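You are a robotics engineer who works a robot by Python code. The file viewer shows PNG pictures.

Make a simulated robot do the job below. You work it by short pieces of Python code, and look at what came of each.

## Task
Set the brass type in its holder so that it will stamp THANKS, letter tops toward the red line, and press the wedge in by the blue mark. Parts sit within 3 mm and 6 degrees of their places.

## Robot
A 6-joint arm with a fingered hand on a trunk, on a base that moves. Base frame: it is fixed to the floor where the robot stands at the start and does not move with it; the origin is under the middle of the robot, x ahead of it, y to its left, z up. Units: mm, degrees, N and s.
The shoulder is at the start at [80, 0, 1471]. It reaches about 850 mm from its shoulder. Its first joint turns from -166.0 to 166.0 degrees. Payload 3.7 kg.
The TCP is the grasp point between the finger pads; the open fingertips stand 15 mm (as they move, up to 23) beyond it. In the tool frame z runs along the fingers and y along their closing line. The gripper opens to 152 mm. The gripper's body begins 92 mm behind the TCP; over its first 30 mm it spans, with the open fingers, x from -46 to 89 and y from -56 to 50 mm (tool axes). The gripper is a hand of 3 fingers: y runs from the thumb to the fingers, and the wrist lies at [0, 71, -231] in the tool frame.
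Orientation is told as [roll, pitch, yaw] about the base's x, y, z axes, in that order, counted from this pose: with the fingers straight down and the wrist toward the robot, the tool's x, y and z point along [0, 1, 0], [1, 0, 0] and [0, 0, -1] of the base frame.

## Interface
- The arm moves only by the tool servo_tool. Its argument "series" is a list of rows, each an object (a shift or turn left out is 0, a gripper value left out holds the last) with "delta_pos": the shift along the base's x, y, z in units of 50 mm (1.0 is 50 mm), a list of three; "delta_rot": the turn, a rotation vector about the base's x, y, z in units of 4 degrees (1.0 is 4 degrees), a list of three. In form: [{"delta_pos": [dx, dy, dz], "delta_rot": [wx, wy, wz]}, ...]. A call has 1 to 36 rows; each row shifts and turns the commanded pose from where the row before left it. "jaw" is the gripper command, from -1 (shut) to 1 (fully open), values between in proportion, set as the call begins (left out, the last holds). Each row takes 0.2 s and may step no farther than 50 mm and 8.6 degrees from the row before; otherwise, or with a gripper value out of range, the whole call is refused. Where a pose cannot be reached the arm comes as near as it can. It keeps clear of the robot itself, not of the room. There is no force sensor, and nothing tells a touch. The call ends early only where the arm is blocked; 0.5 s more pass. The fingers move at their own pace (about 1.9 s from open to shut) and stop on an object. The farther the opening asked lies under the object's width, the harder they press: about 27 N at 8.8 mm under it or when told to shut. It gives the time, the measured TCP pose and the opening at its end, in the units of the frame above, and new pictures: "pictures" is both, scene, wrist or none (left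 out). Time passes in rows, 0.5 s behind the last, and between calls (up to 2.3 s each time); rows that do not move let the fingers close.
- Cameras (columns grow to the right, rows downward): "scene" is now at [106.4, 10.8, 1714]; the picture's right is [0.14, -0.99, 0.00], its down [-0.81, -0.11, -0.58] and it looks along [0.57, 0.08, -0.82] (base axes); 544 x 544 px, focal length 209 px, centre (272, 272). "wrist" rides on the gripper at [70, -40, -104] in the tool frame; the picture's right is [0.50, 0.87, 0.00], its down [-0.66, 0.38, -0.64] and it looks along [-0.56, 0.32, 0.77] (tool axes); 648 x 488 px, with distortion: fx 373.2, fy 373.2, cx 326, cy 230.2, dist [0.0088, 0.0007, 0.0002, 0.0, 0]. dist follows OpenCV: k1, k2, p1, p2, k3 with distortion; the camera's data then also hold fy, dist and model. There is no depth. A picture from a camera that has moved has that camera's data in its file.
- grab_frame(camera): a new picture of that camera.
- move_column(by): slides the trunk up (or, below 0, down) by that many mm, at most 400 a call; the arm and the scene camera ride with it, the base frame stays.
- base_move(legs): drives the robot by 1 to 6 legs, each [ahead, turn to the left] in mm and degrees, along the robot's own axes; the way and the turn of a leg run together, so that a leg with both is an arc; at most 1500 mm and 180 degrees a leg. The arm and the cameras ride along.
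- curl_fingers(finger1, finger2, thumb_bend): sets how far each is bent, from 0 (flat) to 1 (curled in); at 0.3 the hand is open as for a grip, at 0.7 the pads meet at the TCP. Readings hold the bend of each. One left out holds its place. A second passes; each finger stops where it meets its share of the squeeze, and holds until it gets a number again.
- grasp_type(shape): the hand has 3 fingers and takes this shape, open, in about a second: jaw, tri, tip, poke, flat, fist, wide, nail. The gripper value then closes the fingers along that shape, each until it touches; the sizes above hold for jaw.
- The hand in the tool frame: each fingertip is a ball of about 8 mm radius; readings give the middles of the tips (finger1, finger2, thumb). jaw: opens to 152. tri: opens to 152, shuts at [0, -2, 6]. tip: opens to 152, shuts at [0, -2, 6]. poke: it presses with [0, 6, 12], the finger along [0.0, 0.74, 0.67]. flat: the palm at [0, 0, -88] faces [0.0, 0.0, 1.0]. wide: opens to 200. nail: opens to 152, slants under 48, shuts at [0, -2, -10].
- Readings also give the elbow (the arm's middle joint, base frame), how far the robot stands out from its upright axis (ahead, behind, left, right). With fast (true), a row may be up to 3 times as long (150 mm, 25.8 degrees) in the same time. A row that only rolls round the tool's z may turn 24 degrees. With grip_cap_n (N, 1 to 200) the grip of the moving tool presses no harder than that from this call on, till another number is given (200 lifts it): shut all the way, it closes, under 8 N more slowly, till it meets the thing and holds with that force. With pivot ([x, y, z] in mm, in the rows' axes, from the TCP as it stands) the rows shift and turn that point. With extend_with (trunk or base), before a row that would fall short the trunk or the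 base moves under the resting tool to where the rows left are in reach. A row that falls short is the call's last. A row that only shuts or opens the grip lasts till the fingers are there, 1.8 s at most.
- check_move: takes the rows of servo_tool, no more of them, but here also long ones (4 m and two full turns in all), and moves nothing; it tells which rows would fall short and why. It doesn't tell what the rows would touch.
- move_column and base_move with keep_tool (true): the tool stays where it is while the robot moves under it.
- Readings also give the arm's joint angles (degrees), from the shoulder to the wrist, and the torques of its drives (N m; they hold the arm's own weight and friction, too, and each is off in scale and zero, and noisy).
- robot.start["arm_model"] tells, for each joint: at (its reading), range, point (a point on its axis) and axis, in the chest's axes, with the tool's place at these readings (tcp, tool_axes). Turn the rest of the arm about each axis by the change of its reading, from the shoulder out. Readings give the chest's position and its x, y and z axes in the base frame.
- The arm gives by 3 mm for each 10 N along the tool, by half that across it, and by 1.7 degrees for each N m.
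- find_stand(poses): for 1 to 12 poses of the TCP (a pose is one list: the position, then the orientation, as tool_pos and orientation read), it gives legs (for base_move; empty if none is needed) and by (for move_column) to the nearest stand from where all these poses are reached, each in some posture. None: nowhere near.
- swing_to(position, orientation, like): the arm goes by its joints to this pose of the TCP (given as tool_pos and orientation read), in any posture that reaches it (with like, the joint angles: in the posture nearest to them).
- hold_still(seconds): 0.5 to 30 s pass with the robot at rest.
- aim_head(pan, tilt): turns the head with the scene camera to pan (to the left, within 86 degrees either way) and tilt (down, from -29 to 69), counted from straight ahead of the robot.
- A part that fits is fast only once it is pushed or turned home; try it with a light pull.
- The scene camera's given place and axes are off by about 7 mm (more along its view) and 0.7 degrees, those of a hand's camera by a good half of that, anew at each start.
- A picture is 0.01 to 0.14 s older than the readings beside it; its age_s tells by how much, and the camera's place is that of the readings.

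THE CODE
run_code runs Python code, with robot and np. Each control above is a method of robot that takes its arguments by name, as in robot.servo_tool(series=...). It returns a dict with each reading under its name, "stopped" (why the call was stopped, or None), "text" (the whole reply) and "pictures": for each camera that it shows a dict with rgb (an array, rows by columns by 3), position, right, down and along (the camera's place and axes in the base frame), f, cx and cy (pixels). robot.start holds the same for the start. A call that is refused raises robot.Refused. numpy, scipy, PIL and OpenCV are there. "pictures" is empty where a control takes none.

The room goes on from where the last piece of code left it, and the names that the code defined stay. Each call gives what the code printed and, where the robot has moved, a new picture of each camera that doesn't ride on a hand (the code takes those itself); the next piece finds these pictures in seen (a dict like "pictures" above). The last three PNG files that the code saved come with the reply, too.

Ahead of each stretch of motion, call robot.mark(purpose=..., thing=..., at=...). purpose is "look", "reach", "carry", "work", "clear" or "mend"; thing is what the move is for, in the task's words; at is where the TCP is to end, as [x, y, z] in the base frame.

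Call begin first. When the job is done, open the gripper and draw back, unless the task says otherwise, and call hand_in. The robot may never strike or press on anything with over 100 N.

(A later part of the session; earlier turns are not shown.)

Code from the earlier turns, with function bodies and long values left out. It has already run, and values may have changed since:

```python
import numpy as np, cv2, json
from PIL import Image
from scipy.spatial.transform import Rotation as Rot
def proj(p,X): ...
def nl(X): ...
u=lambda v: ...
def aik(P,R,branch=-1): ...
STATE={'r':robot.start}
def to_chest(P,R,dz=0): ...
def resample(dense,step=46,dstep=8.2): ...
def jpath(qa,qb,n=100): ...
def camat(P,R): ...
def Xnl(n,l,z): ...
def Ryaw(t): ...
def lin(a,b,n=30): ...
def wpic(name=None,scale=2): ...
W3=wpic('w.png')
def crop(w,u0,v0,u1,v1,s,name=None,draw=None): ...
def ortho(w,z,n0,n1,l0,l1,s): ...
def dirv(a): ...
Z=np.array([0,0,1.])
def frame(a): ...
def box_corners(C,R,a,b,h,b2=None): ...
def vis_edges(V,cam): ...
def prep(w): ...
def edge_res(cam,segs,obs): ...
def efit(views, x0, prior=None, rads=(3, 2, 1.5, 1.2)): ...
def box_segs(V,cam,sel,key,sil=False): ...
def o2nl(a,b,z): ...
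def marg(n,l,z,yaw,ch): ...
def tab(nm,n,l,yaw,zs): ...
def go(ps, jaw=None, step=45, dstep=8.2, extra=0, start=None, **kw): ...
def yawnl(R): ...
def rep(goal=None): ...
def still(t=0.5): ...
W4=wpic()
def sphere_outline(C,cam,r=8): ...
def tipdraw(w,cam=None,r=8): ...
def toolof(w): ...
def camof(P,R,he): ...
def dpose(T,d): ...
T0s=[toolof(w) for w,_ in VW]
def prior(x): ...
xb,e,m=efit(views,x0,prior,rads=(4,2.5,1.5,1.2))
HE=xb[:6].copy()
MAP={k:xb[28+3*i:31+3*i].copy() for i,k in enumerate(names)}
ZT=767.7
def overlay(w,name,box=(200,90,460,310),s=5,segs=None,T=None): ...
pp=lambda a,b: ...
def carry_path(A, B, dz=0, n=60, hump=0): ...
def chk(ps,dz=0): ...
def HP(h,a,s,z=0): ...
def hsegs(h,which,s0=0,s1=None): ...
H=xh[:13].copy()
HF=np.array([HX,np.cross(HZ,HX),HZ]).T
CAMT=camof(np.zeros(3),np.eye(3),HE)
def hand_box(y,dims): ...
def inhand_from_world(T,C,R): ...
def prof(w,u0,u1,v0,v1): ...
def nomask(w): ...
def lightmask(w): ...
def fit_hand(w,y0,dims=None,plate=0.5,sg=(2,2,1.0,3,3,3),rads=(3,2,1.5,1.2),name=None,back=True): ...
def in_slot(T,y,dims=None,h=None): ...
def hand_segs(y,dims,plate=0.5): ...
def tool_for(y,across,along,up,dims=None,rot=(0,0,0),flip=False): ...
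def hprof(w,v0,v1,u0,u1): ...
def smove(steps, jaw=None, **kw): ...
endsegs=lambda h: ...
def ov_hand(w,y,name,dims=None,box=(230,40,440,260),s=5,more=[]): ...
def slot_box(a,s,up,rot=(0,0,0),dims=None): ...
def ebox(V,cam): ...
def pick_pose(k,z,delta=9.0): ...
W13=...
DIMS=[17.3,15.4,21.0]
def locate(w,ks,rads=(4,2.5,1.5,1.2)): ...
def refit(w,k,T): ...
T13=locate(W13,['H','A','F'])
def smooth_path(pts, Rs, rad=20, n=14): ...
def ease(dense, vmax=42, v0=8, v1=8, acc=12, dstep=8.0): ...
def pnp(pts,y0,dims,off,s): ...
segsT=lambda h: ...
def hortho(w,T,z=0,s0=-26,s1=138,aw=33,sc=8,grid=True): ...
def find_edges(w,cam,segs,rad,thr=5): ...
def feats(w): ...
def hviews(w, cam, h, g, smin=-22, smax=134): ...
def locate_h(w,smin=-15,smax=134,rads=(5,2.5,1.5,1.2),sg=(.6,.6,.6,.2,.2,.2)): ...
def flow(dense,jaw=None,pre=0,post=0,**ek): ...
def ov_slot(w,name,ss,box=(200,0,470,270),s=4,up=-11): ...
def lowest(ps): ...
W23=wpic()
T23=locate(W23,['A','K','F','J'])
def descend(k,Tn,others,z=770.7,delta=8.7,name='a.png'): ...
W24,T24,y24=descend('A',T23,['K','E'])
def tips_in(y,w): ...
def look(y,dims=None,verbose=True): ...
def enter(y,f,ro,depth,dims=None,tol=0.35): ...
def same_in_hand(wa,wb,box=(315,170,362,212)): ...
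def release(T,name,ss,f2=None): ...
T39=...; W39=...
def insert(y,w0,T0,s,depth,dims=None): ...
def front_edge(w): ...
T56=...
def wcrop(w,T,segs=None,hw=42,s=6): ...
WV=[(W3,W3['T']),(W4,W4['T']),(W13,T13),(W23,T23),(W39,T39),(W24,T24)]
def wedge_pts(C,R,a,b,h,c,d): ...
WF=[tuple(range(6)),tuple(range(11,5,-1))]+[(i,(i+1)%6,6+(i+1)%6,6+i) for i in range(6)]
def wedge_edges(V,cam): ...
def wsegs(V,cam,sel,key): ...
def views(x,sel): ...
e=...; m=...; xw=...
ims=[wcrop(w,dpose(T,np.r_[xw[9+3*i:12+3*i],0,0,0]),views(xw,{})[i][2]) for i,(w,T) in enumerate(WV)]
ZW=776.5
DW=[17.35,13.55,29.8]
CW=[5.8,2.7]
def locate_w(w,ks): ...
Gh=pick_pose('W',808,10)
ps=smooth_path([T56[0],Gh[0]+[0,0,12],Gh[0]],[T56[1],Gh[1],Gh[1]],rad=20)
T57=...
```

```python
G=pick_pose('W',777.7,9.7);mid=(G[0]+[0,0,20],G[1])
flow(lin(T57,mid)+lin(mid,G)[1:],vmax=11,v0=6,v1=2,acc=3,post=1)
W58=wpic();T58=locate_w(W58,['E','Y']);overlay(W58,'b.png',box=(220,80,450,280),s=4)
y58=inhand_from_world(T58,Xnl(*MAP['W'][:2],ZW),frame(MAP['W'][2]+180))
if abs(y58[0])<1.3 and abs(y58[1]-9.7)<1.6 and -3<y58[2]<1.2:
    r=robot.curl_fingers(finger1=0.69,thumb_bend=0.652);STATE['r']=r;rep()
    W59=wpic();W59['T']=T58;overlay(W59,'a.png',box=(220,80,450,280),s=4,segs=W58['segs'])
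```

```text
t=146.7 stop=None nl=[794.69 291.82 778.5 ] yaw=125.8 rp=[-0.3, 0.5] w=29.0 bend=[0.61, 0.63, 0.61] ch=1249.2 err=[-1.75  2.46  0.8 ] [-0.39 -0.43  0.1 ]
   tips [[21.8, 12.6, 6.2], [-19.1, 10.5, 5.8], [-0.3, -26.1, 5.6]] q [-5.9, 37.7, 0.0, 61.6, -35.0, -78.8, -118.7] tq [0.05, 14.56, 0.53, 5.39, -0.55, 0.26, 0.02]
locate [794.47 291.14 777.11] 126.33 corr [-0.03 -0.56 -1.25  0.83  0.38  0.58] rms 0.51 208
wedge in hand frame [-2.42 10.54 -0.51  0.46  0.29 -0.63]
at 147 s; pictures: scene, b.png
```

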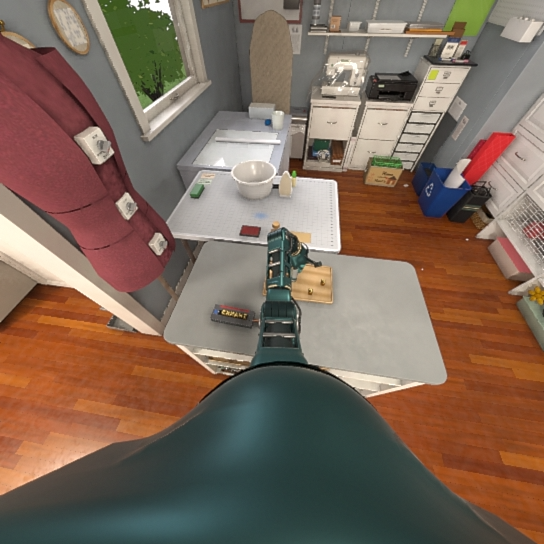

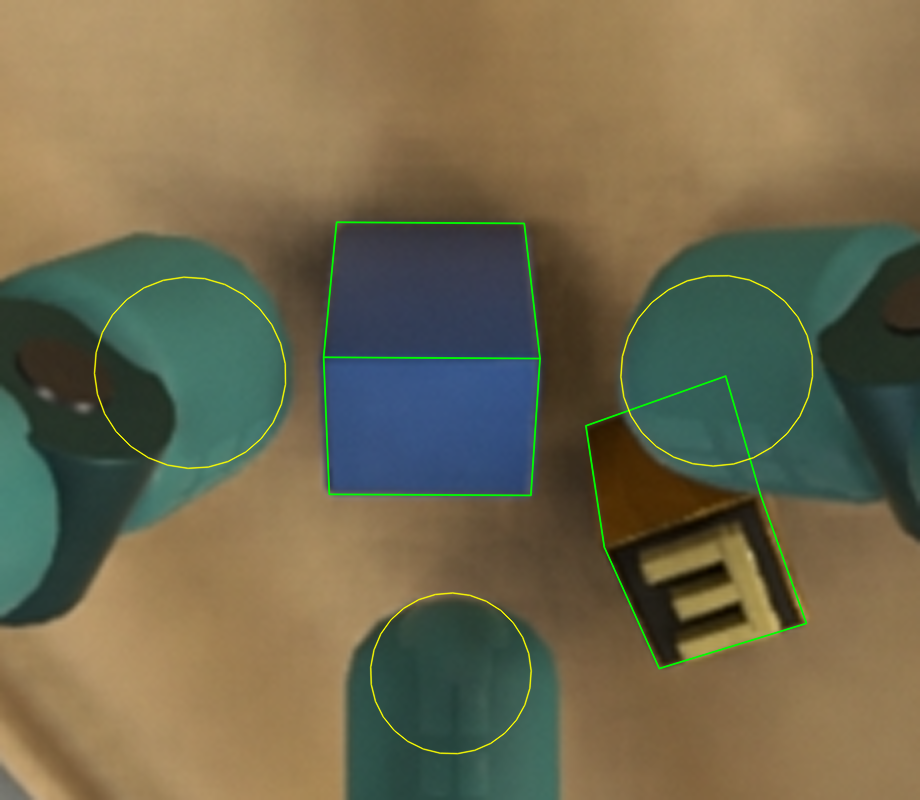

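```python
d=T58[1]@HF@np.array([-1.6,0.3,0])
r=robot.servo_tool(series=[{'delta_pos':(d/50).tolist()},{'delta_pos':[0,0,0]}]);STATE['r']=r;rep()
W58=wpic();T58=locate_w(W58,['E','Y']);overlay(W58,'b.png',box=(220,80,450,280),s=4)
y58=inhand_from_world(T58,Xnl(*MAP['W'][:2],ZW),frame(MAP['W'][2]+180))
if abs(y58[0])<1.4 and abs(y58[1]-9.7)<1.8 and -3<y58[2]<1.5:
    r=robot.curl_fingers(finger1=0.69,thumb_bend=0.652);STATE['r']=r;rep()
    W59=wpic();W59['T']=T58;overlay(W59,'a.png',box=(220,80,450,280),s=4,segs=W58['segs'])
    t=np.array(W59['tips']);print(np.linalg.norm(t[0]-t[2]))
```

```text
t=147.3 stop=None nl=[796.51 289.91 778.5 ] yaw=125.8 rp=[-0.3, 0.5] w=29.0 bend=[0.61, 0.63, 0.61] ch=1249.2
   tips [[21.8, 12.6, 6.2], [-19.1, 10.5, 5.8], [-0.3, -26.1, 5.6]] q [-5.7, 38.1, 0.0, 61.1, -35.0, -78.5, -118.7] tq [0.37, 15.25, 0.57, 4.94, -0.46, 0.16, -0.03]
locate [796.38 289.81 777.84] 126.29 corr [-0.38  0.17 -0.97  0.82  0.3   0.49] rms 0.5 204
wedge in hand frame [-0.14 10.1  -1.25  0.52  0.22 -0.59]
t=148.6 stop=None nl=[796.29 289.94 778.6 ] yaw=125.8 rp=[-0.3, 0.4] w=16.7 bend=[0.64, 0.63, 0.64] ch=1249.2
   tips [[16.4, 9.4, 9.4], [-19.1, 10.5, 5.8], [0.1, -18.3, 4.9]] q [-5.7, 38.1, 0.0, 61.1, -35.0, -78.5, -118.7] tq [0.09, 15.1, 0.61, 5.11, -0.5, 0.24, 0.02]
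32.45350520359858
at 149 s; pictures: scene, b.png, a.png
```

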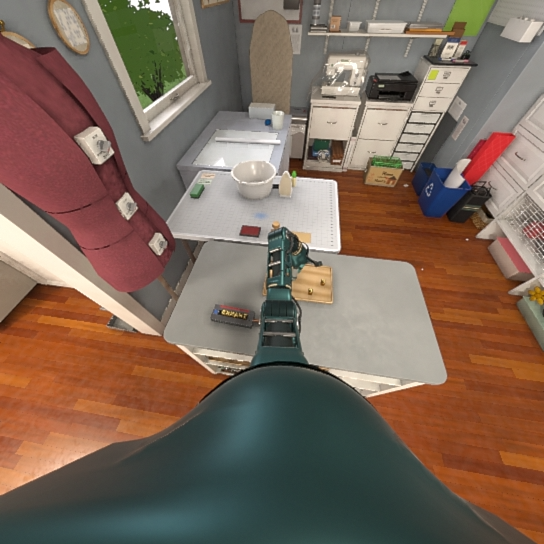

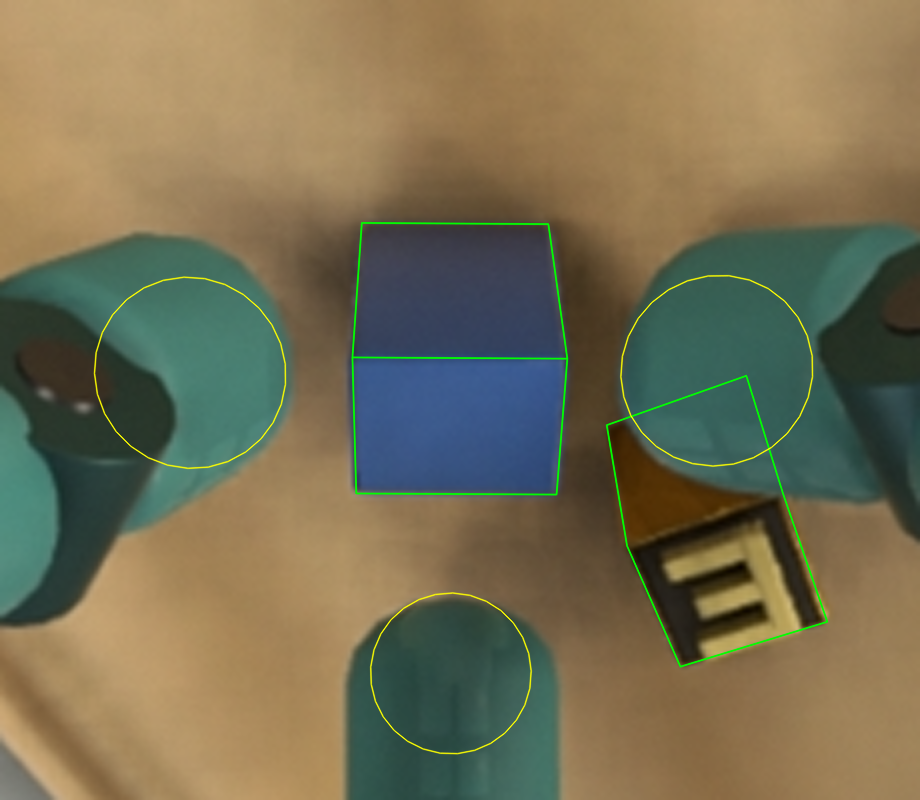

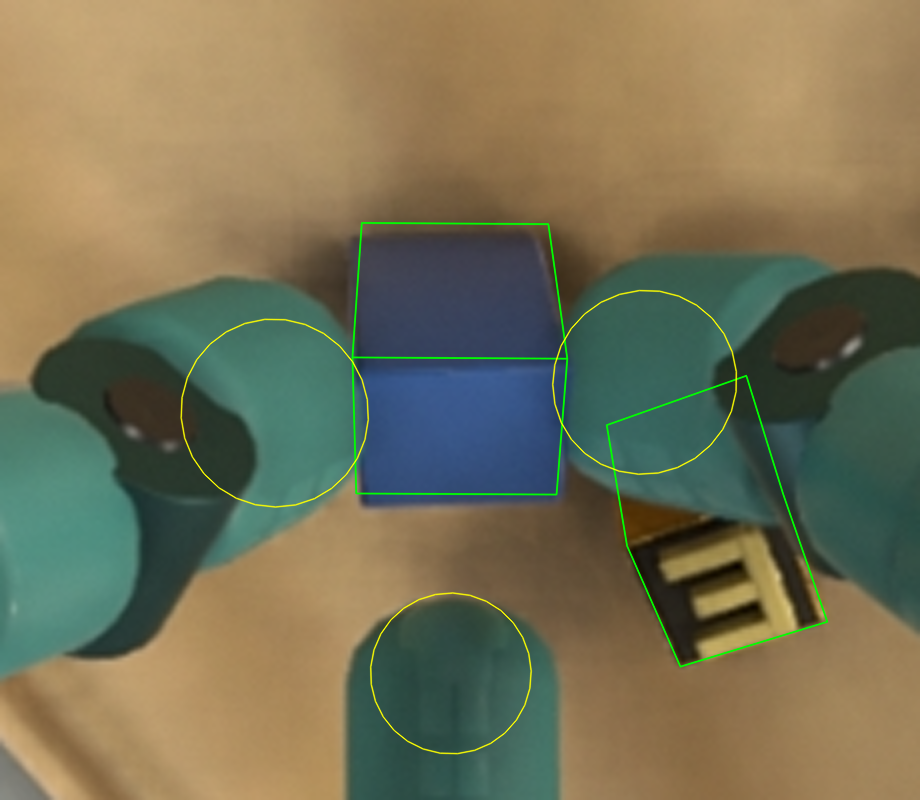

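```python
yW=np.array([0.3,8.8,-1.6,0,4,1.])
Gh=tool_for(yW,0,104,17,dims=DW,flip=True)
robot.mark(purpose='carry',thing='wedge',at=tool_for(yW,0,103.7,-10,dims=DW,flip=True)[0].tolist())
r=robot.move_column(by=52);STATE['r']=r;rep()
w=wpic();A=toolof(w);crop(w,280,110,400,240,7,'b.png')
ps=smooth_path([A[0],Gh[0]+[0,0,8],Gh[0]],[A[1],Gh[1],Gh[1]],rad=16)
if chk(ps)>2:
    flow(ps,v0=10,v1=4,acc=8,post=1)
    W60=wpic();T60=locate_h(W60);crop(W60,280,110,400,240,7,'a.png')
```

```text
t=149.7 stop=None nl=[795.9  290.44 829.5 ] yaw=125.8 rp=[-0.3, 0.4] w=16.1 bend=[0.63, 0.63, 0.66] ch=1301.0
   tips [[15.7, 8.3, 9.9], [-19.1, 10.5, 5.8], [-0.4, -16.0, 6.4]] q [-5.7, 38.1, 0.0, 60.9, -35.0, -78.4, -118.6] tq [0.06, 15.69, 0.67, 5.58, -0.49, 0.14, -0.04]
margin 12.3 max tilt 4.0 min z 817.8
t=152.8 stop=None nl=[583.08 552.85 819.  ] yaw=145.5 rp=[2.1, -3.4] w=16.1 bend=[0.63, 0.63, 0.66] ch=1301.0 err=[-0.53  0.83  1.23] [-0.08  0.03 -0.32]
   tips [[15.7, 8.3, 9.9], [-19.1, 10.5, 5.8], [-0.4, -16.0, 6.4]] q [-45.4, 21.3, 0.0, 89.1, -37.2, -102.3, -111.2] tq [0.47, 11.23, 0.54, 5.37, -0.45, 0.19, -0.04]
locate [583.3  552.5  819.18] 145.45 corr [-0.53 -0.21  0.22 -0.02  0.13 -0.04] rms 0.12 146
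at 153 s; pictures: scene, b.png, a.png
```

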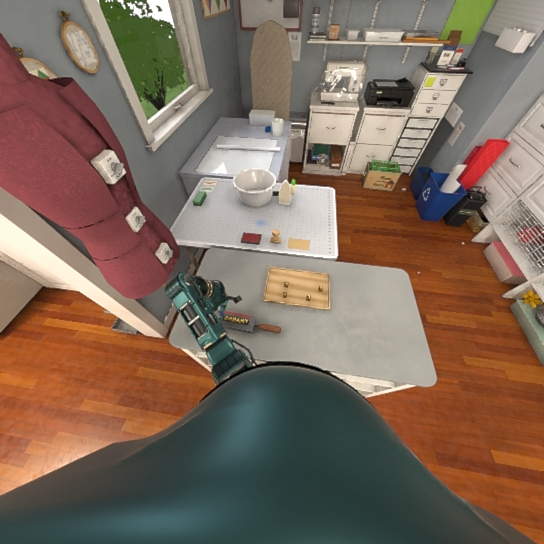

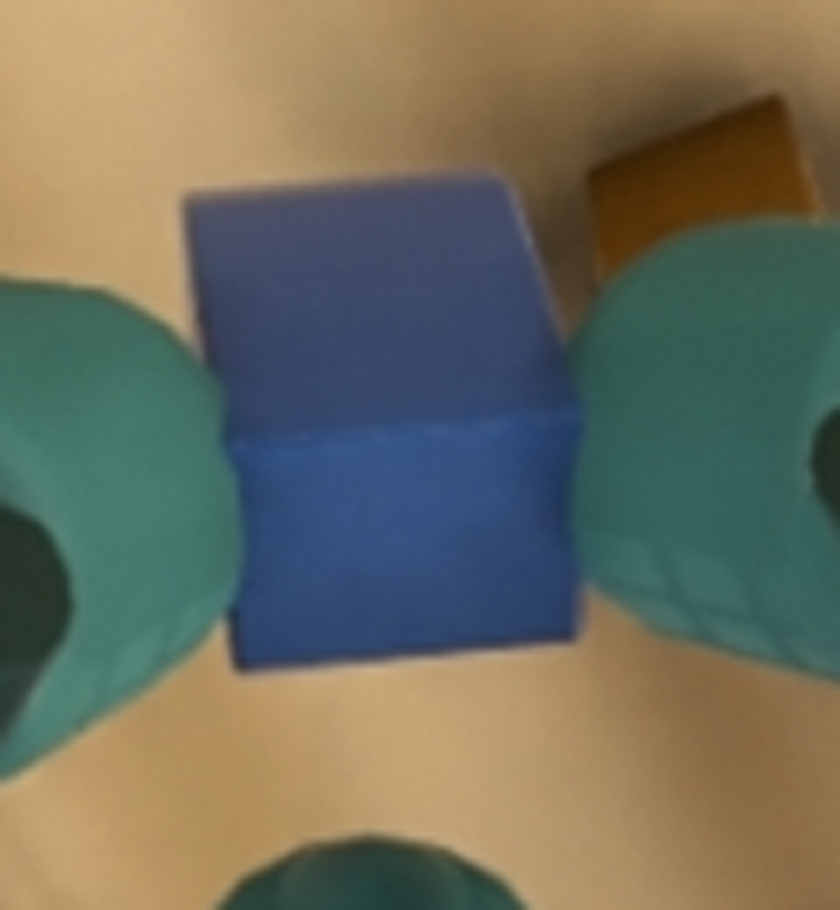

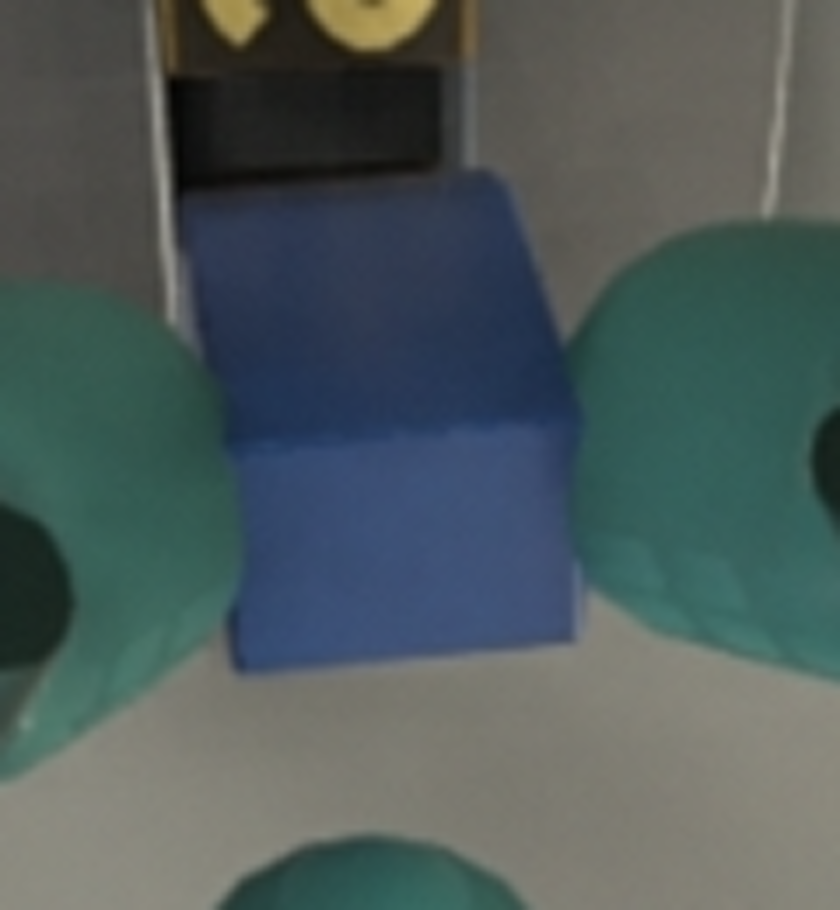

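```python
WL=w
def wedge_hand(y): return wedge_pts(HF@y[:3],HF@Rot.from_rotvec(y[3:6],degrees=True).as_matrix(),*DW,*CW)
def fit_wedge(w,y0,sg=(2,1.5,1,2,3,3),name=None):
    wl=lightmask(w)
    def segs(y):
        V=wedge_hand(y);E=[(0,6),(1,7),(0,1),(6,7),(0,5),(6,11),(4,10)]
        return [(V[i],V[j]) for i,j in E]+[(V[i]+(V[j]-V[i])*.6,V[j]+(V[j]-V[i])*.04) for i,j in[(0,1),(6,7),(0,5),(6,11)]]
    y,e,m=efit(lambda y,sel:[(wl,CAMT,segs(y))],y0,lambda y:(y-y0)/np.array(sg)*.35,rads=(3,2,1.5,1.2))
    print('wedge',y,round(e,2),m)
    if name:
        c=dict(CAMT);c['rgb']=w['rgb'];crop(c,280,110,400,240,7,name,[(list(s),(0,255,0)) for s in segs(y)])
    return y
ya=fit_wedge(W58,y58);print('known',y58)
yW=fit_wedge(WL,np.array([1,7.5,-3.5,0,6,2.]),name='a.png')
tips_in(yW,W60);print(in_slot(T60,yW,DW))
```

```text
wedge [-0.3  11.02  0.28  0.08 -0.85 -0.17] 0.34 131
known [-0.14 10.1  -1.25  0.52  0.22 -0.59]
wedge [ 0.74  9.85 -1.07  1.17  5.    2.95] 0.37 99
tips in the type frame [array([14.96, -1.32, -7.53]), array([ -2.44, -31.64,  -4.24]), array([-14.38,  -1.56,  -6.57])]
(array([ -0.36, 102.81,  19.  ]), array([-1.2 , -0.88,  1.62]))
at 153 s; pictures: a.png
```

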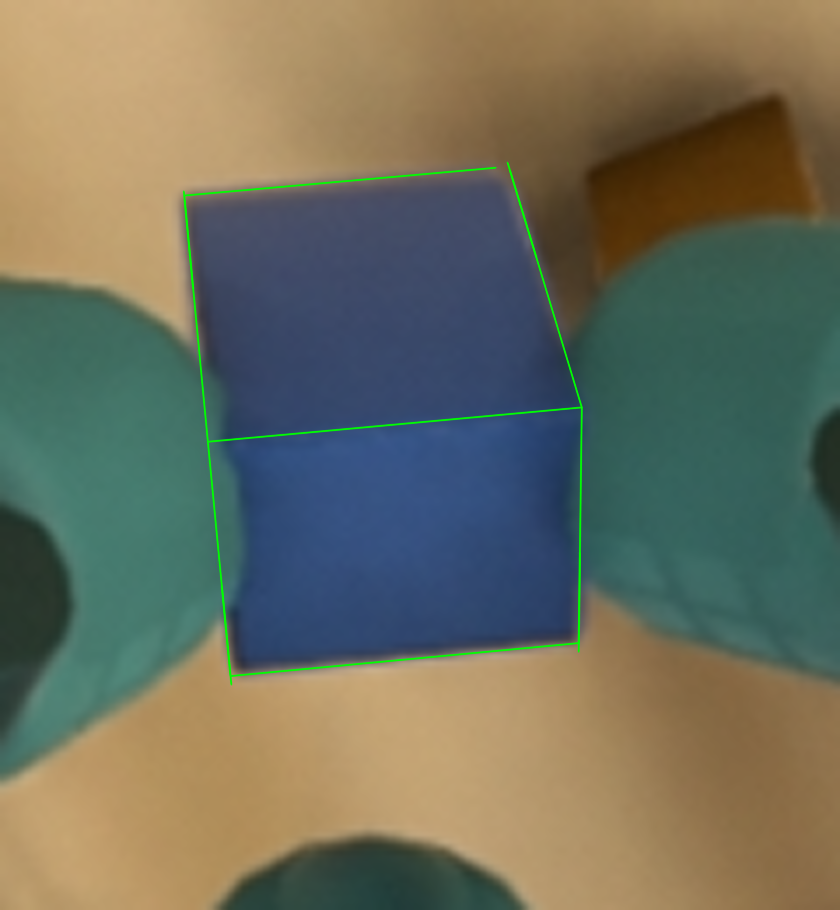

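```python
yW=np.array([0.8,8.9,-2.6,1.5,5.4,2.7])
print(in_slot(T60,yW,DW))
G=tool_for(yW,0,103.8,3.5,dims=DW,flip=True)
flow(lin(T60,G),vmax=5,v0=3,v1=1.5,acc=1.5,dstep=2,post=1)
W61,T61,f,ro=look(yW,DW)
def ov_w(w,name,y=None,box=(250,50,420,240),s=5):
    T=w['T'];V=T[0]+wedge_hand(yW if y is None else y)@T[1].T;cam=camof(*T,HE);Sb=slot_box(0,88.3,-11)
    overlay(w,name,box=box,s=s,segs=hsegs(H,['sn','sf','e1'])+[(V[i],V[j]) for i,j in wedge_edges(V,cam['position'])]+[(Sb[i],Sb[(i+1)%4]) for i in range(4)])
ov_w(W61,'a.png');crop(W61,280,110,400,240,7,'b.png');
```

```text
(array([ -0.29, 103.58,  17.48]), array([-1.55, -1.28,  1.39]))
t=153.8 stop=None nl=[585.11 551.54 806.2 ] yaw=144.6 rp=[1.7, -5.5] w=16.1 bend=[0.63, 0.63, 0.66] ch=1301.0 err=[ 0.61 -0.22  0.77] [-0.01  0.2   0.5 ]
   tips [[15.7, 8.3, 9.9], [-19.1, 10.5, 5.8], [-0.4, -16.0, 6.4]] q [-44.1, 21.0, 0.0, 86.8, -34.9, -100.4, -109.4] tq [0.28, 11.77, 0.62, 5.1, -0.41, 0.05, -0.05]
locate [584.68 551.37 805.45] 144.53 corr [-0.77  0.24 -0.7   0.02  0.03 -0.04] rms 0.15 135
   foot [  0.13 103.41   3.52] rot [-0.    0.23  0.43]
at 154 s; pictures: scene, a.png, b.png
```

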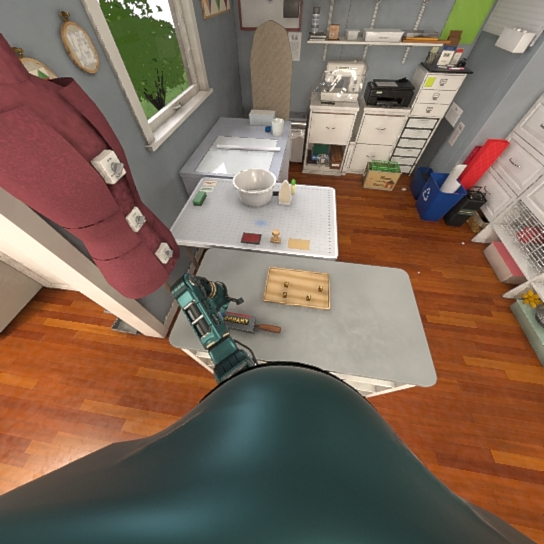

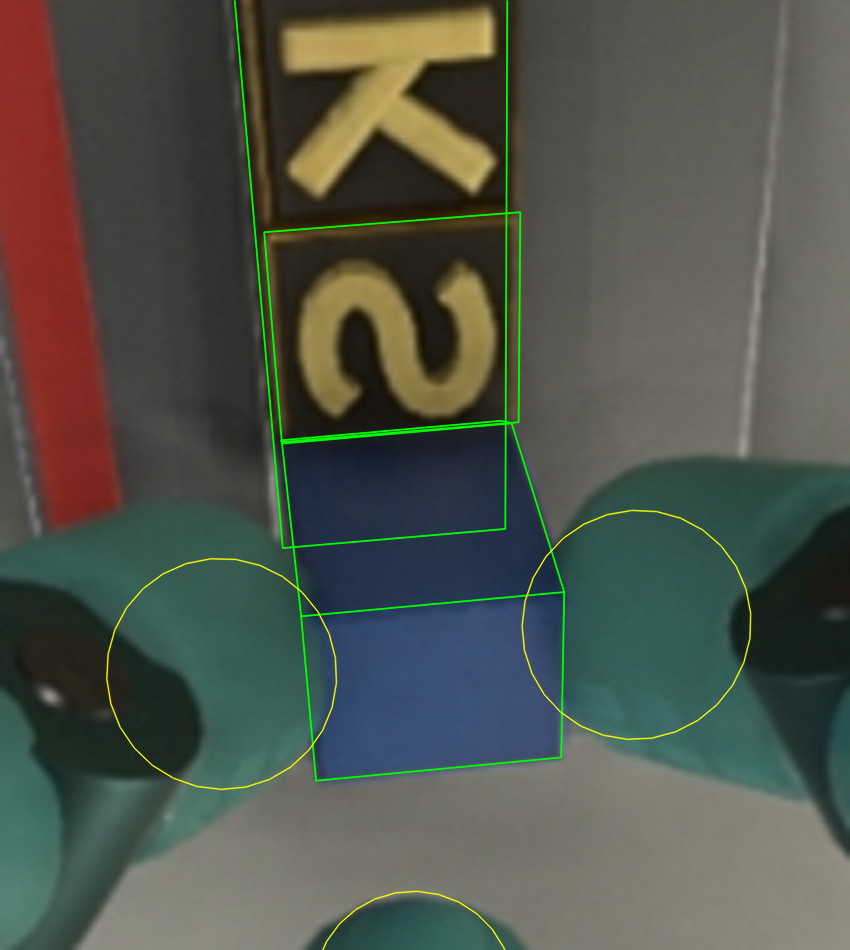

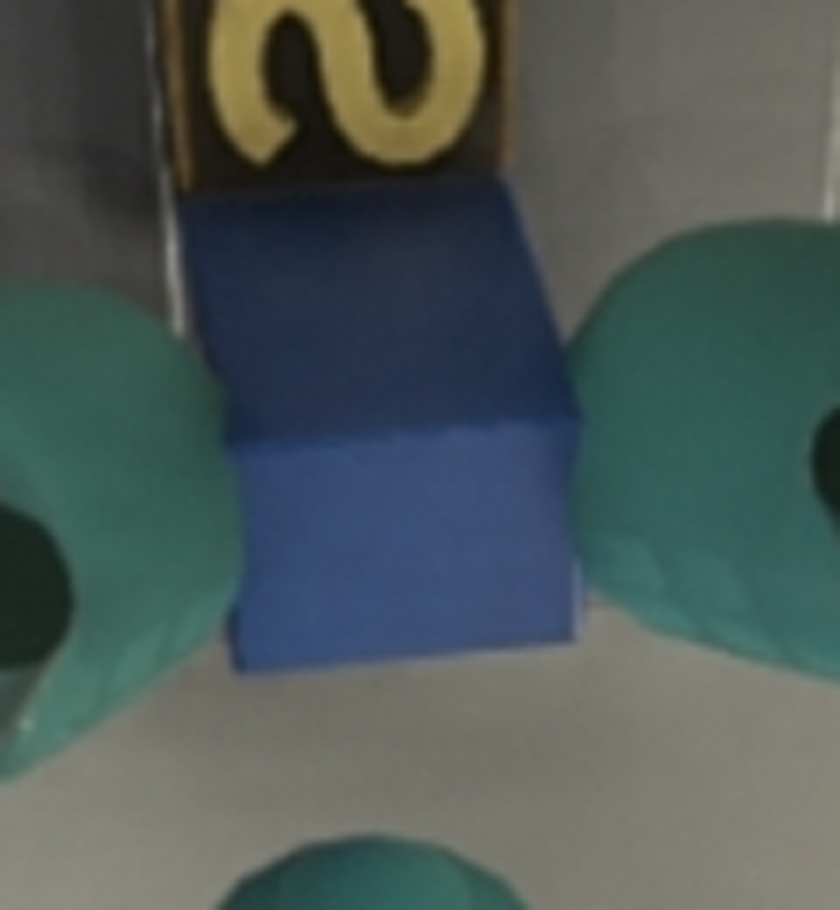

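```python
smove([(0,0.3,-1.5),(0,0,-2.5),(0,0,-3)])
W62,T62,f,ro=look(yW,DW);d=same_in_hand(W61,W62,box=(318,160,368,212))
if np.abs(d).max()<1.1:
    robot.mark(purpose='work',thing='wedge',at=tool_for(yW,0,103.7,-11,dims=DW,flip=True)[0].tolist())
    smove([(0,0,-2.5),(0,0,-2.5),(0,0,-1.5),(0,0,0)])
    W62,T62,f,ro=look(yW,DW);d=same_in_hand(W61,W62,box=(318,160,368,212))
ov_w(W62,'a.png');crop(W62,280,110,400,240,7,'b.png');
```

```text
t=154.8 stop=None nl=[584.13 552.26 799.3 ] yaw=144.6 rp=[1.7, -5.4] w=16.1 bend=[0.63, 0.63, 0.66] ch=1301.0
   tips [[15.7, 8.3, 9.9], [-19.1, 10.5, 5.8], [-0.4, -16.0, 6.4]] q [-44.1, 20.9, 0.0, 85.5, -34.7, -99.2, -108.5] tq [0.1, 11.08, 0.6, 4.84, -0.48, 0.16, 0.05]
locate [584.78 551.78 798.51] 144.57 corr [ 0.36 -0.13 -0.07 -0.01 -0.08 -0.05] rms 0.14 137
   foot [  0.33 103.8   -3.41] rot [-0.05  0.03  0.46]
   shift in hand px [0.   0.25] 0.97
t=155.7 stop=None nl=[583.55 553.01 793.  ] yaw=144.5 rp=[1.6, -5.4] w=16.1 bend=[0.63, 0.63, 0.66] ch=1301.0
   tips [[15.7, 8.3, 9.9], [-19.1, 10.5, 5.8], [-0.4, -16.0, 6.4]] q [-44.2, 20.7, 0.0, 84.5, -34.7, -98.2, -107.7] tq [0.41, 11.51, 0.56, 4.7, -0.4, 0.14, -0.03]
locate [584.21 552.   792.19] 144.52 corr [ 0.11 -0.05 -0.06 -0.   -0.02  0.05] rms 0.12 130
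   foot [ -0.25 103.98  -9.73] rot [-0.05  0.02  0.41]
   shift in hand px [0.25 0.25] 0.9
at 156 s; pictures: scene, a.png, b.png
```

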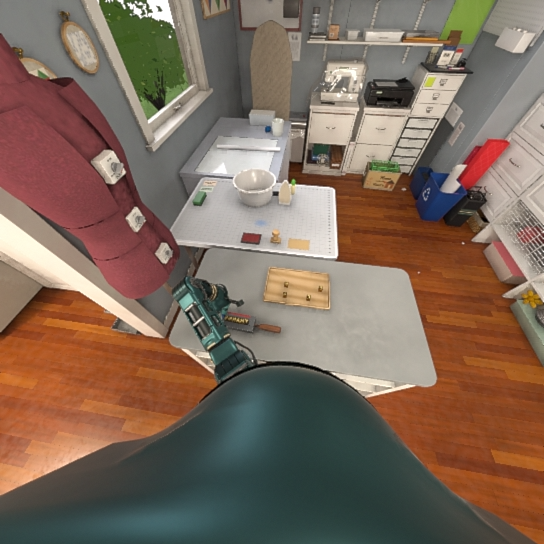

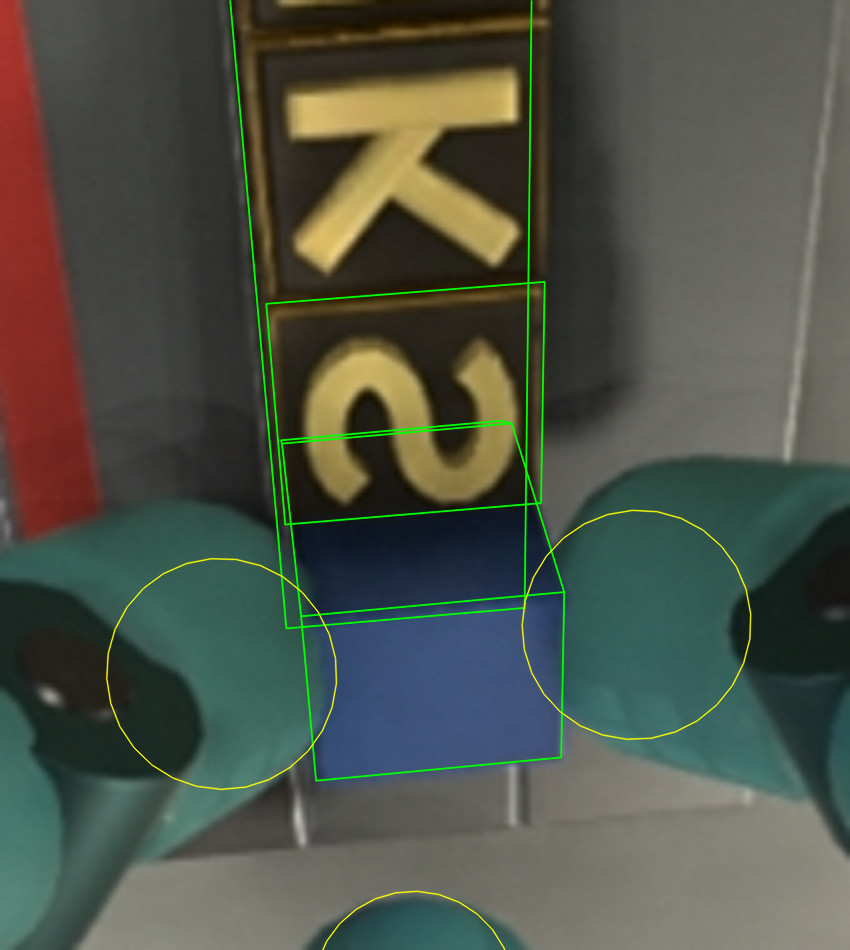

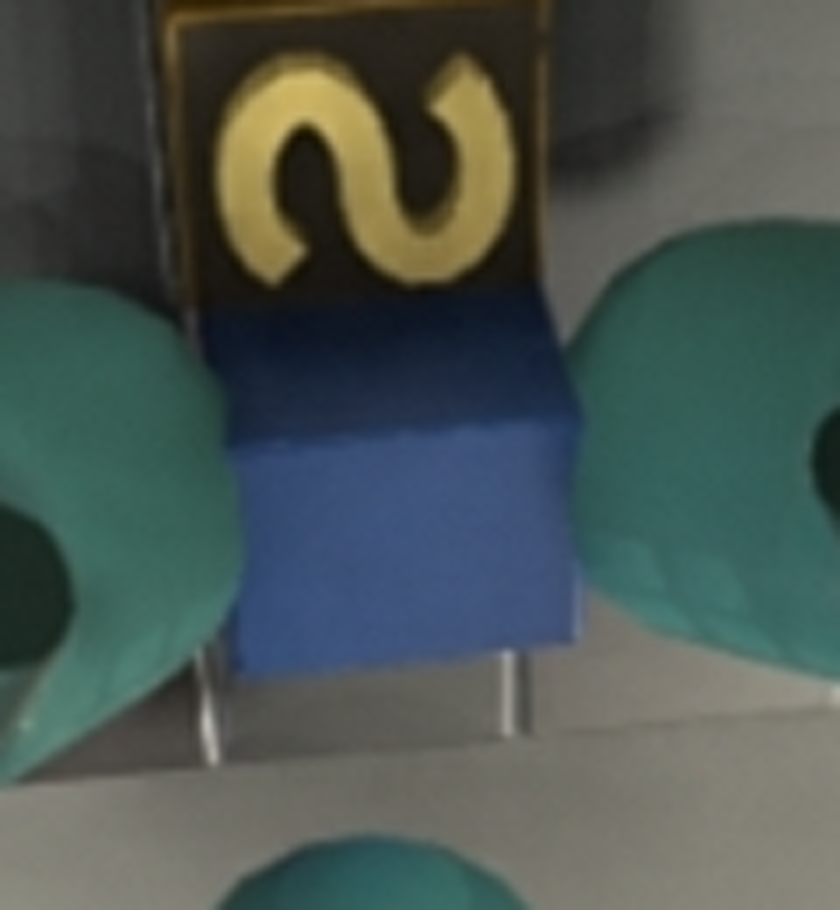

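```python
smove([(0,0,-1.3),(0,0,-1.3),(0,0,-1.2),(0,0,0)])
W63,T63,f,ro=look(yW,DW);d=same_in_hand(W61,W63,box=(318,160,368,212))
ov_w(W63,'a.png');crop(W63,280,110,400,240,7,'b.png');
```

```text
t=156.6 stop=None nl=[585.33 551.83 790.  ] yaw=144.5 rp=[1.7, -5.4] w=16.0 bend=[0.63, 0.63, 0.66] ch=1301.2
   tips [[16.8, 10.5, 10.5], [-19.1, 10.5, 5.8], [-0.5, -15.5, 5.9]] q [-44.1, 20.9, 0.0, 83.5, -34.6, -97.6, -107.4] tq [0.1, 10.34, 0.62, 3.9, -0.32, 0.28, 0.13]
locate [585.19 551.74 789.83] 144.52 corr [-0.42  0.15 -0.1  -0.01 -0.04  0.02] rms 0.13 128
   foot [  0.73 103.75 -12.08] rot [-0.11  0.04  0.42]
   shift in hand px [4.25 1.5 ] 0.84
at 157 s; pictures: scene, a.png, b.png
```

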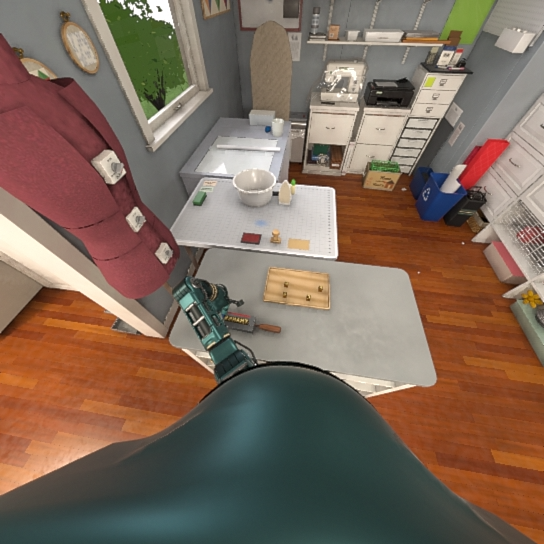

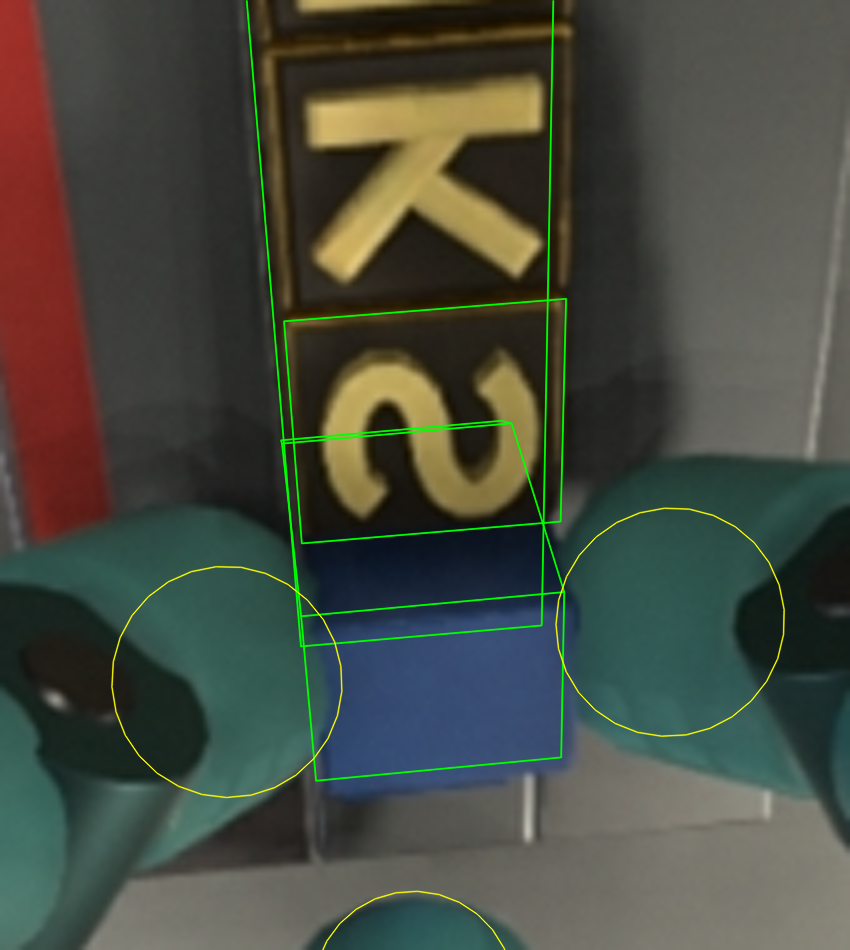

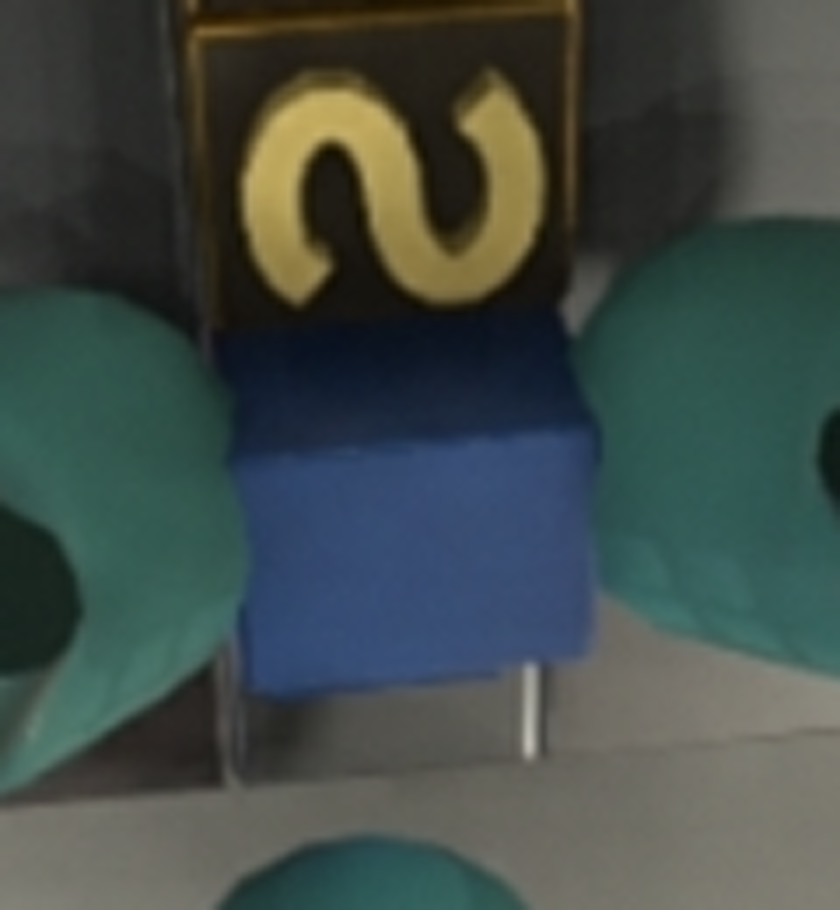

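```python
Wtop=HP(H,0,103.9,19)
Gp=(Wtop-2*dirv(H[2]+90)*-1+Z*19.5,Ryaw(H[2]+150));print(nl(Wtop),nl(Gp[0]))
robot.mark(purpose='work',thing='wedge',at=(Gp[0]-Z*5).tolist())
r=robot.curl_fingers(finger1=0.612,thumb_bend=0.612);STATE['r']=r;rep()
W64=wpic();T64=locate_h(W64)
Gp=(Wtop-2*dirv(H[2]+90)+Z*19.5,Ryaw(H[2]+150))
ps=smooth_path([T64[0],T64[0]+Z*17,Gp[0]],[T64[1],T64[1],Gp[1]],rad=4)
flow(ps,vmax=7,v0=4,v1=3,acc=2,dstep=3,post=1)
W65=wpic();T65=locate_h(W65)
def fit_seated(w,T,x0=(0,103.9,-11,0,0,0),name=None,box=(250,40,420,240)):
    cam=camof(*T,HE);wl=lightmask(w)
    def V(x):
        R=frame(H[2])@Rot.from_rotvec(x[3:6],degrees=True).as_matrix();return wedge_pts(HP(H,*x[:3])+R[:,2]*DW[2],R,*DW,*CW)
    sg=lambda x:[(V(x)[i],V(x)[j]) for i,j in[(0,6),(1,7),(0,1),(6,7)]]
    x0=np.array(x0,float);x,e,m=efit(lambda x,sel:[(wl,cam,sg(x))],x0,lambda x:(x-x0)/np.array([.5,.5,3,1,1,2])*.4,rads=(3,2,1.5))
    print('seated wedge',x,round(e,2),m)
    if name:overlay(w,name,box=box,s=5,segs=sg(x)+hsegs(H,['sn','sf','e1']),T=T)
    return x
x65=fit_seated(W65,T65,name='a.png')
```

```text
[582.56 543.18 788.4 ] [582.67 545.17 807.9 ]
t=157.9 stop=None nl=[584.13 552.26 787.7 ] yaw=144.6 rp=[1.6, -5.4] w=31.2 bend=[0.59, 0.63, 0.61] ch=1301.7
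   tips [[24.3, 14.2, 8.2], [-19.1, 10.5, 5.8], [0.4, -26.0, 6.1]] q [-44.1, 20.8, 0.0, 83.4, -34.6, -97.3, -107.2] tq [0.1, 11.03, 0.58, 4.88, -0.47, 0.03, 0.0]
locate [585.46 552.03 788.19] 144.57 corr [-0.08  0.03  0.53  0.01 -0.07  0.04] rms 0.15 109
t=159.4 stop=None nl=[581.52 540.79 808.7 ] yaw=146.5 rp=[-0.3, 0.2] w=29.3 bend=[0.61, 0.63, 0.61] ch=1301.7 err=[-0.94 -0.39  0.8 ] [ 0.03 -0.36 -0.39]
   tips [[22.7, 13.0, 7.2], [-19.1, 10.5, 5.8], [0.4, -26.0, 6.1]] q [-46.4, 17.1, 0.0, 92.3, -40.1, -98.5, -109.6] tq [-0.09, 10.18, 0.64, 4.62, -0.62, 0.02, 0.05]
locate [582.24 541.22 808.28] 146.54 corr [-0.03  0.01 -0.73  0.06  0.01  0.01] rms 0.1 119
seated wedge [  0.21 102.82  -9.63  -1.59  -0.35   0.  ] 0.26 57
at 159 s; pictures: scene, a.png
```

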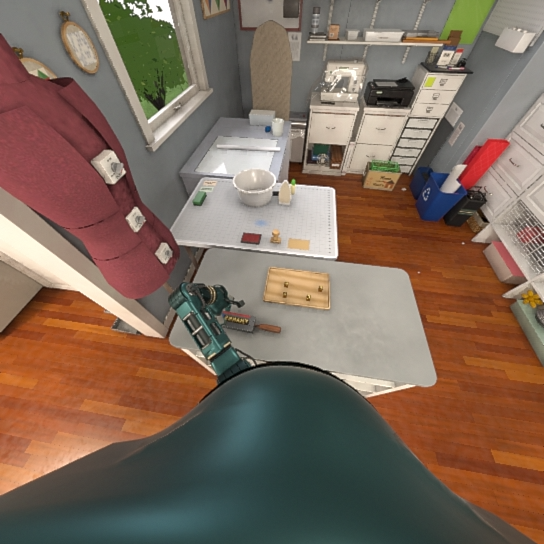

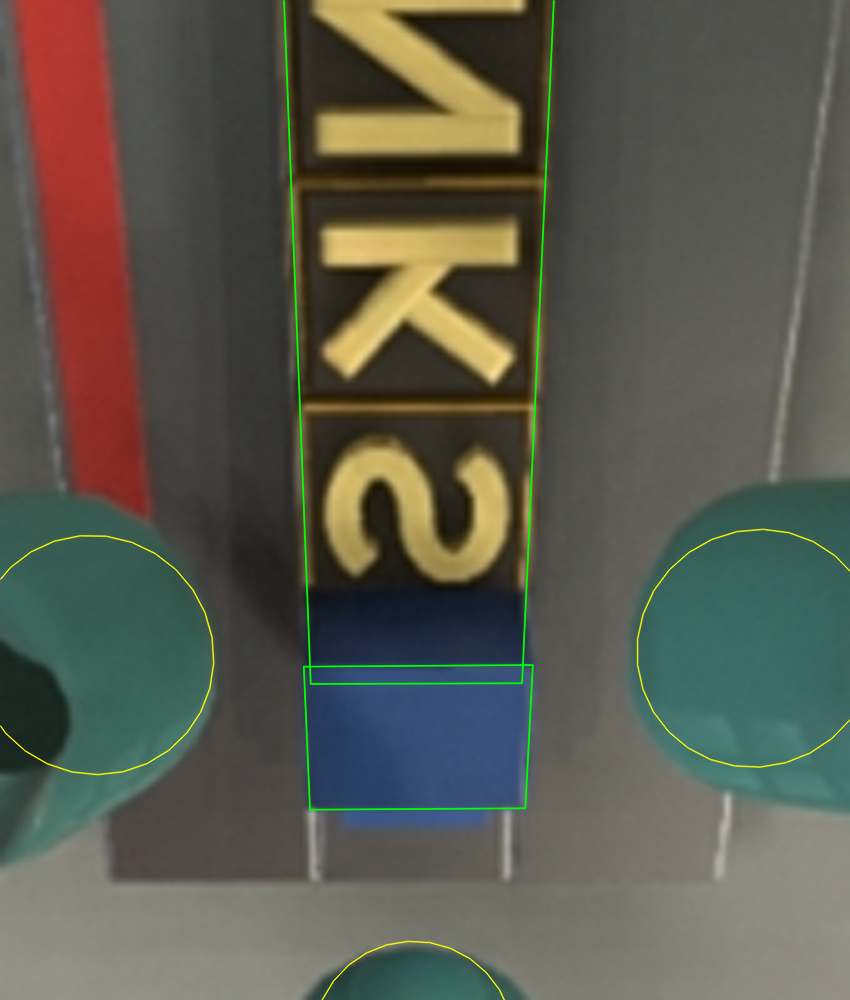

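```python
r=robot.servo_tool(series=[{'delta_pos':[0,0,0]}],jaw=-1,grip_cap_n=200);STATE['r']=r;rep()
W66=wpic();W66['T']=T65;overlay(W66,'b.png',box=(250,40,420,260),s=4,segs=[])
smove([(0,0,-2),(0,0,-2),(0,0,-2),(0,0,-2),(0,0,0)])
W67=wpic();T67=locate_h(W67);overlay(W67,'a.png',box=(250,40,420,260),s=4,segs=[])
```

```text
t=161.1 stop=None nl=[581.45 540.98 808.6 ] yaw=146.5 rp=[-0.2, 0.2] w=0.1 bend=[0.7, 0.71, 0.7] ch=1301.7
   tips [[6.5, 2.3, 6.1], [-5.3, 2.7, 6.9], [-0.1, -6.7, 5.7]] q [-46.4, 17.1, 0.0, 92.2, -40.1, -98.6, -109.6] tq [0.06, 10.12, 0.55, 4.88, -0.55, 0.12, 0.02]
t=162.2 stop=None nl=[580.99 542.62 802.  ] yaw=146.5 rp=[-0.3, 0.2] w=0.1 bend=[0.71, 0.71, 0.7] ch=1301.2
   tips [[4.8, 2.7, 6.0], [-5.0, 3.0, 6.0], [-0.3, -5.3, 5.0]] q [-46.4, 17.0, 0.0, 90.9, -40.0, -97.4, -108.6] tq [0.45, 8.01, 0.64, 3.96, -0.2, 0.25, 0.03]
locate [582.4  543.42 801.75] 146.54 corr [ 1.06  1.63  0.04  0.09 -0.02  0.03] rms 0.16 156
at 162 s; pictures: scene, b.png, a.png
```

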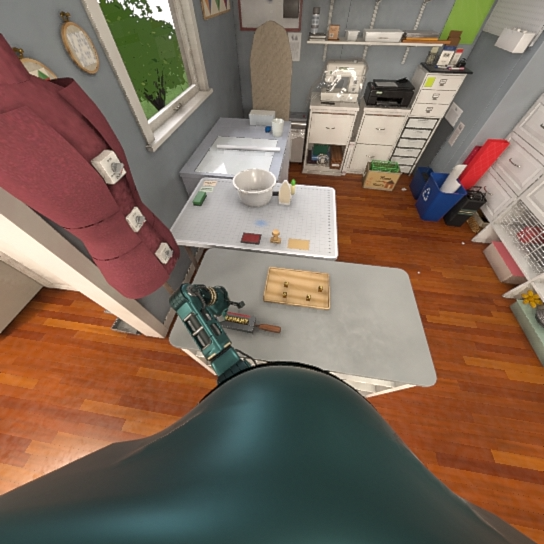

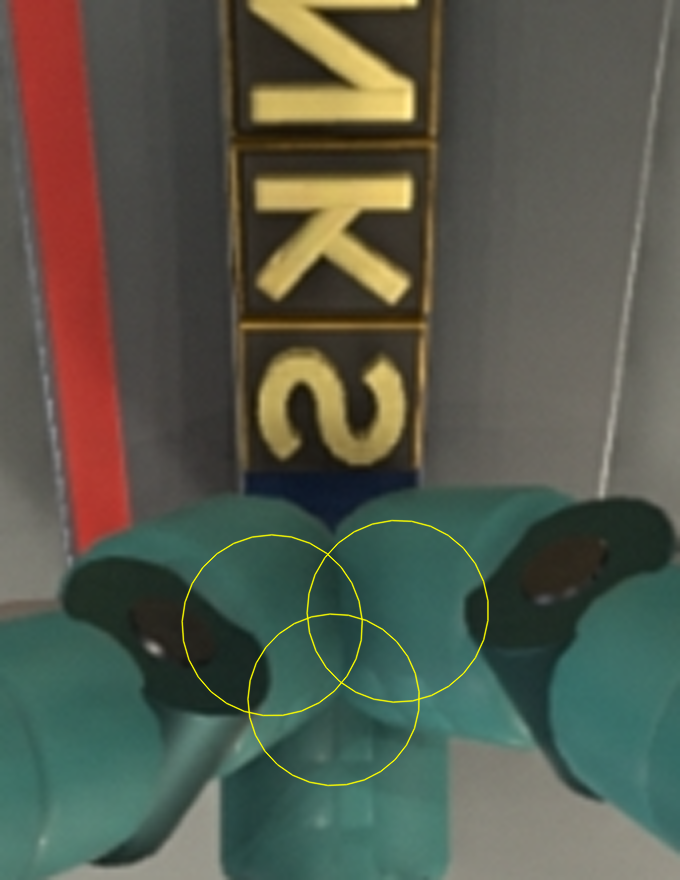

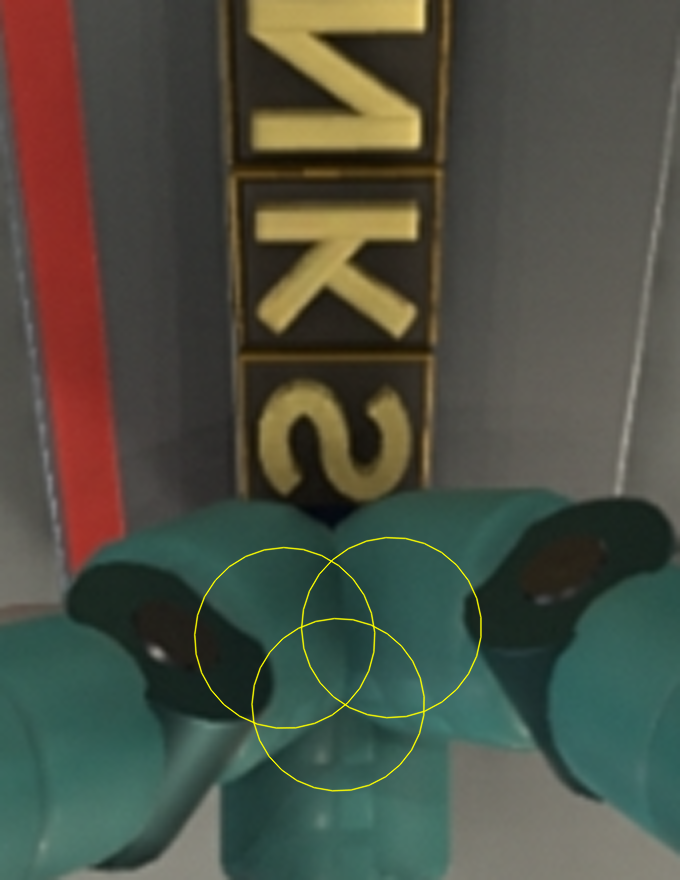

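```python
smove([(0,0,-2),(0,0,-2),(0,0,-2),(0,0,0),(0,0,0)])
W68=wpic();T68=locate_h(W68);overlay(W68,'a.png',box=(250,40,420,260),s=4,segs=[])
```

```text
t=163.3 stop=None nl=[581.02 542.84 801.7 ] yaw=146.5 rp=[-0.6, 0.4] w=0.1 bend=[0.71, 0.71, 0.71] ch=1300.6
   tips [[4.8, 2.7, 6.0], [-5.0, 3.0, 6.0], [-0.3, -5.3, 5.0]] q [-46.4, 17.0, 0.0, 90.6, -39.9, -97.0, -108.4] tq [0.17, 4.78, 0.6, 0.81, 0.49, 0.28, 0.22]
locate [582.35 543.54 801.42] 146.56 corr [ 1.3   1.36 -0.31  0.12 -0.02  0.07] rms 0.17 153
at 163 s; pictures: scene, a.png
```

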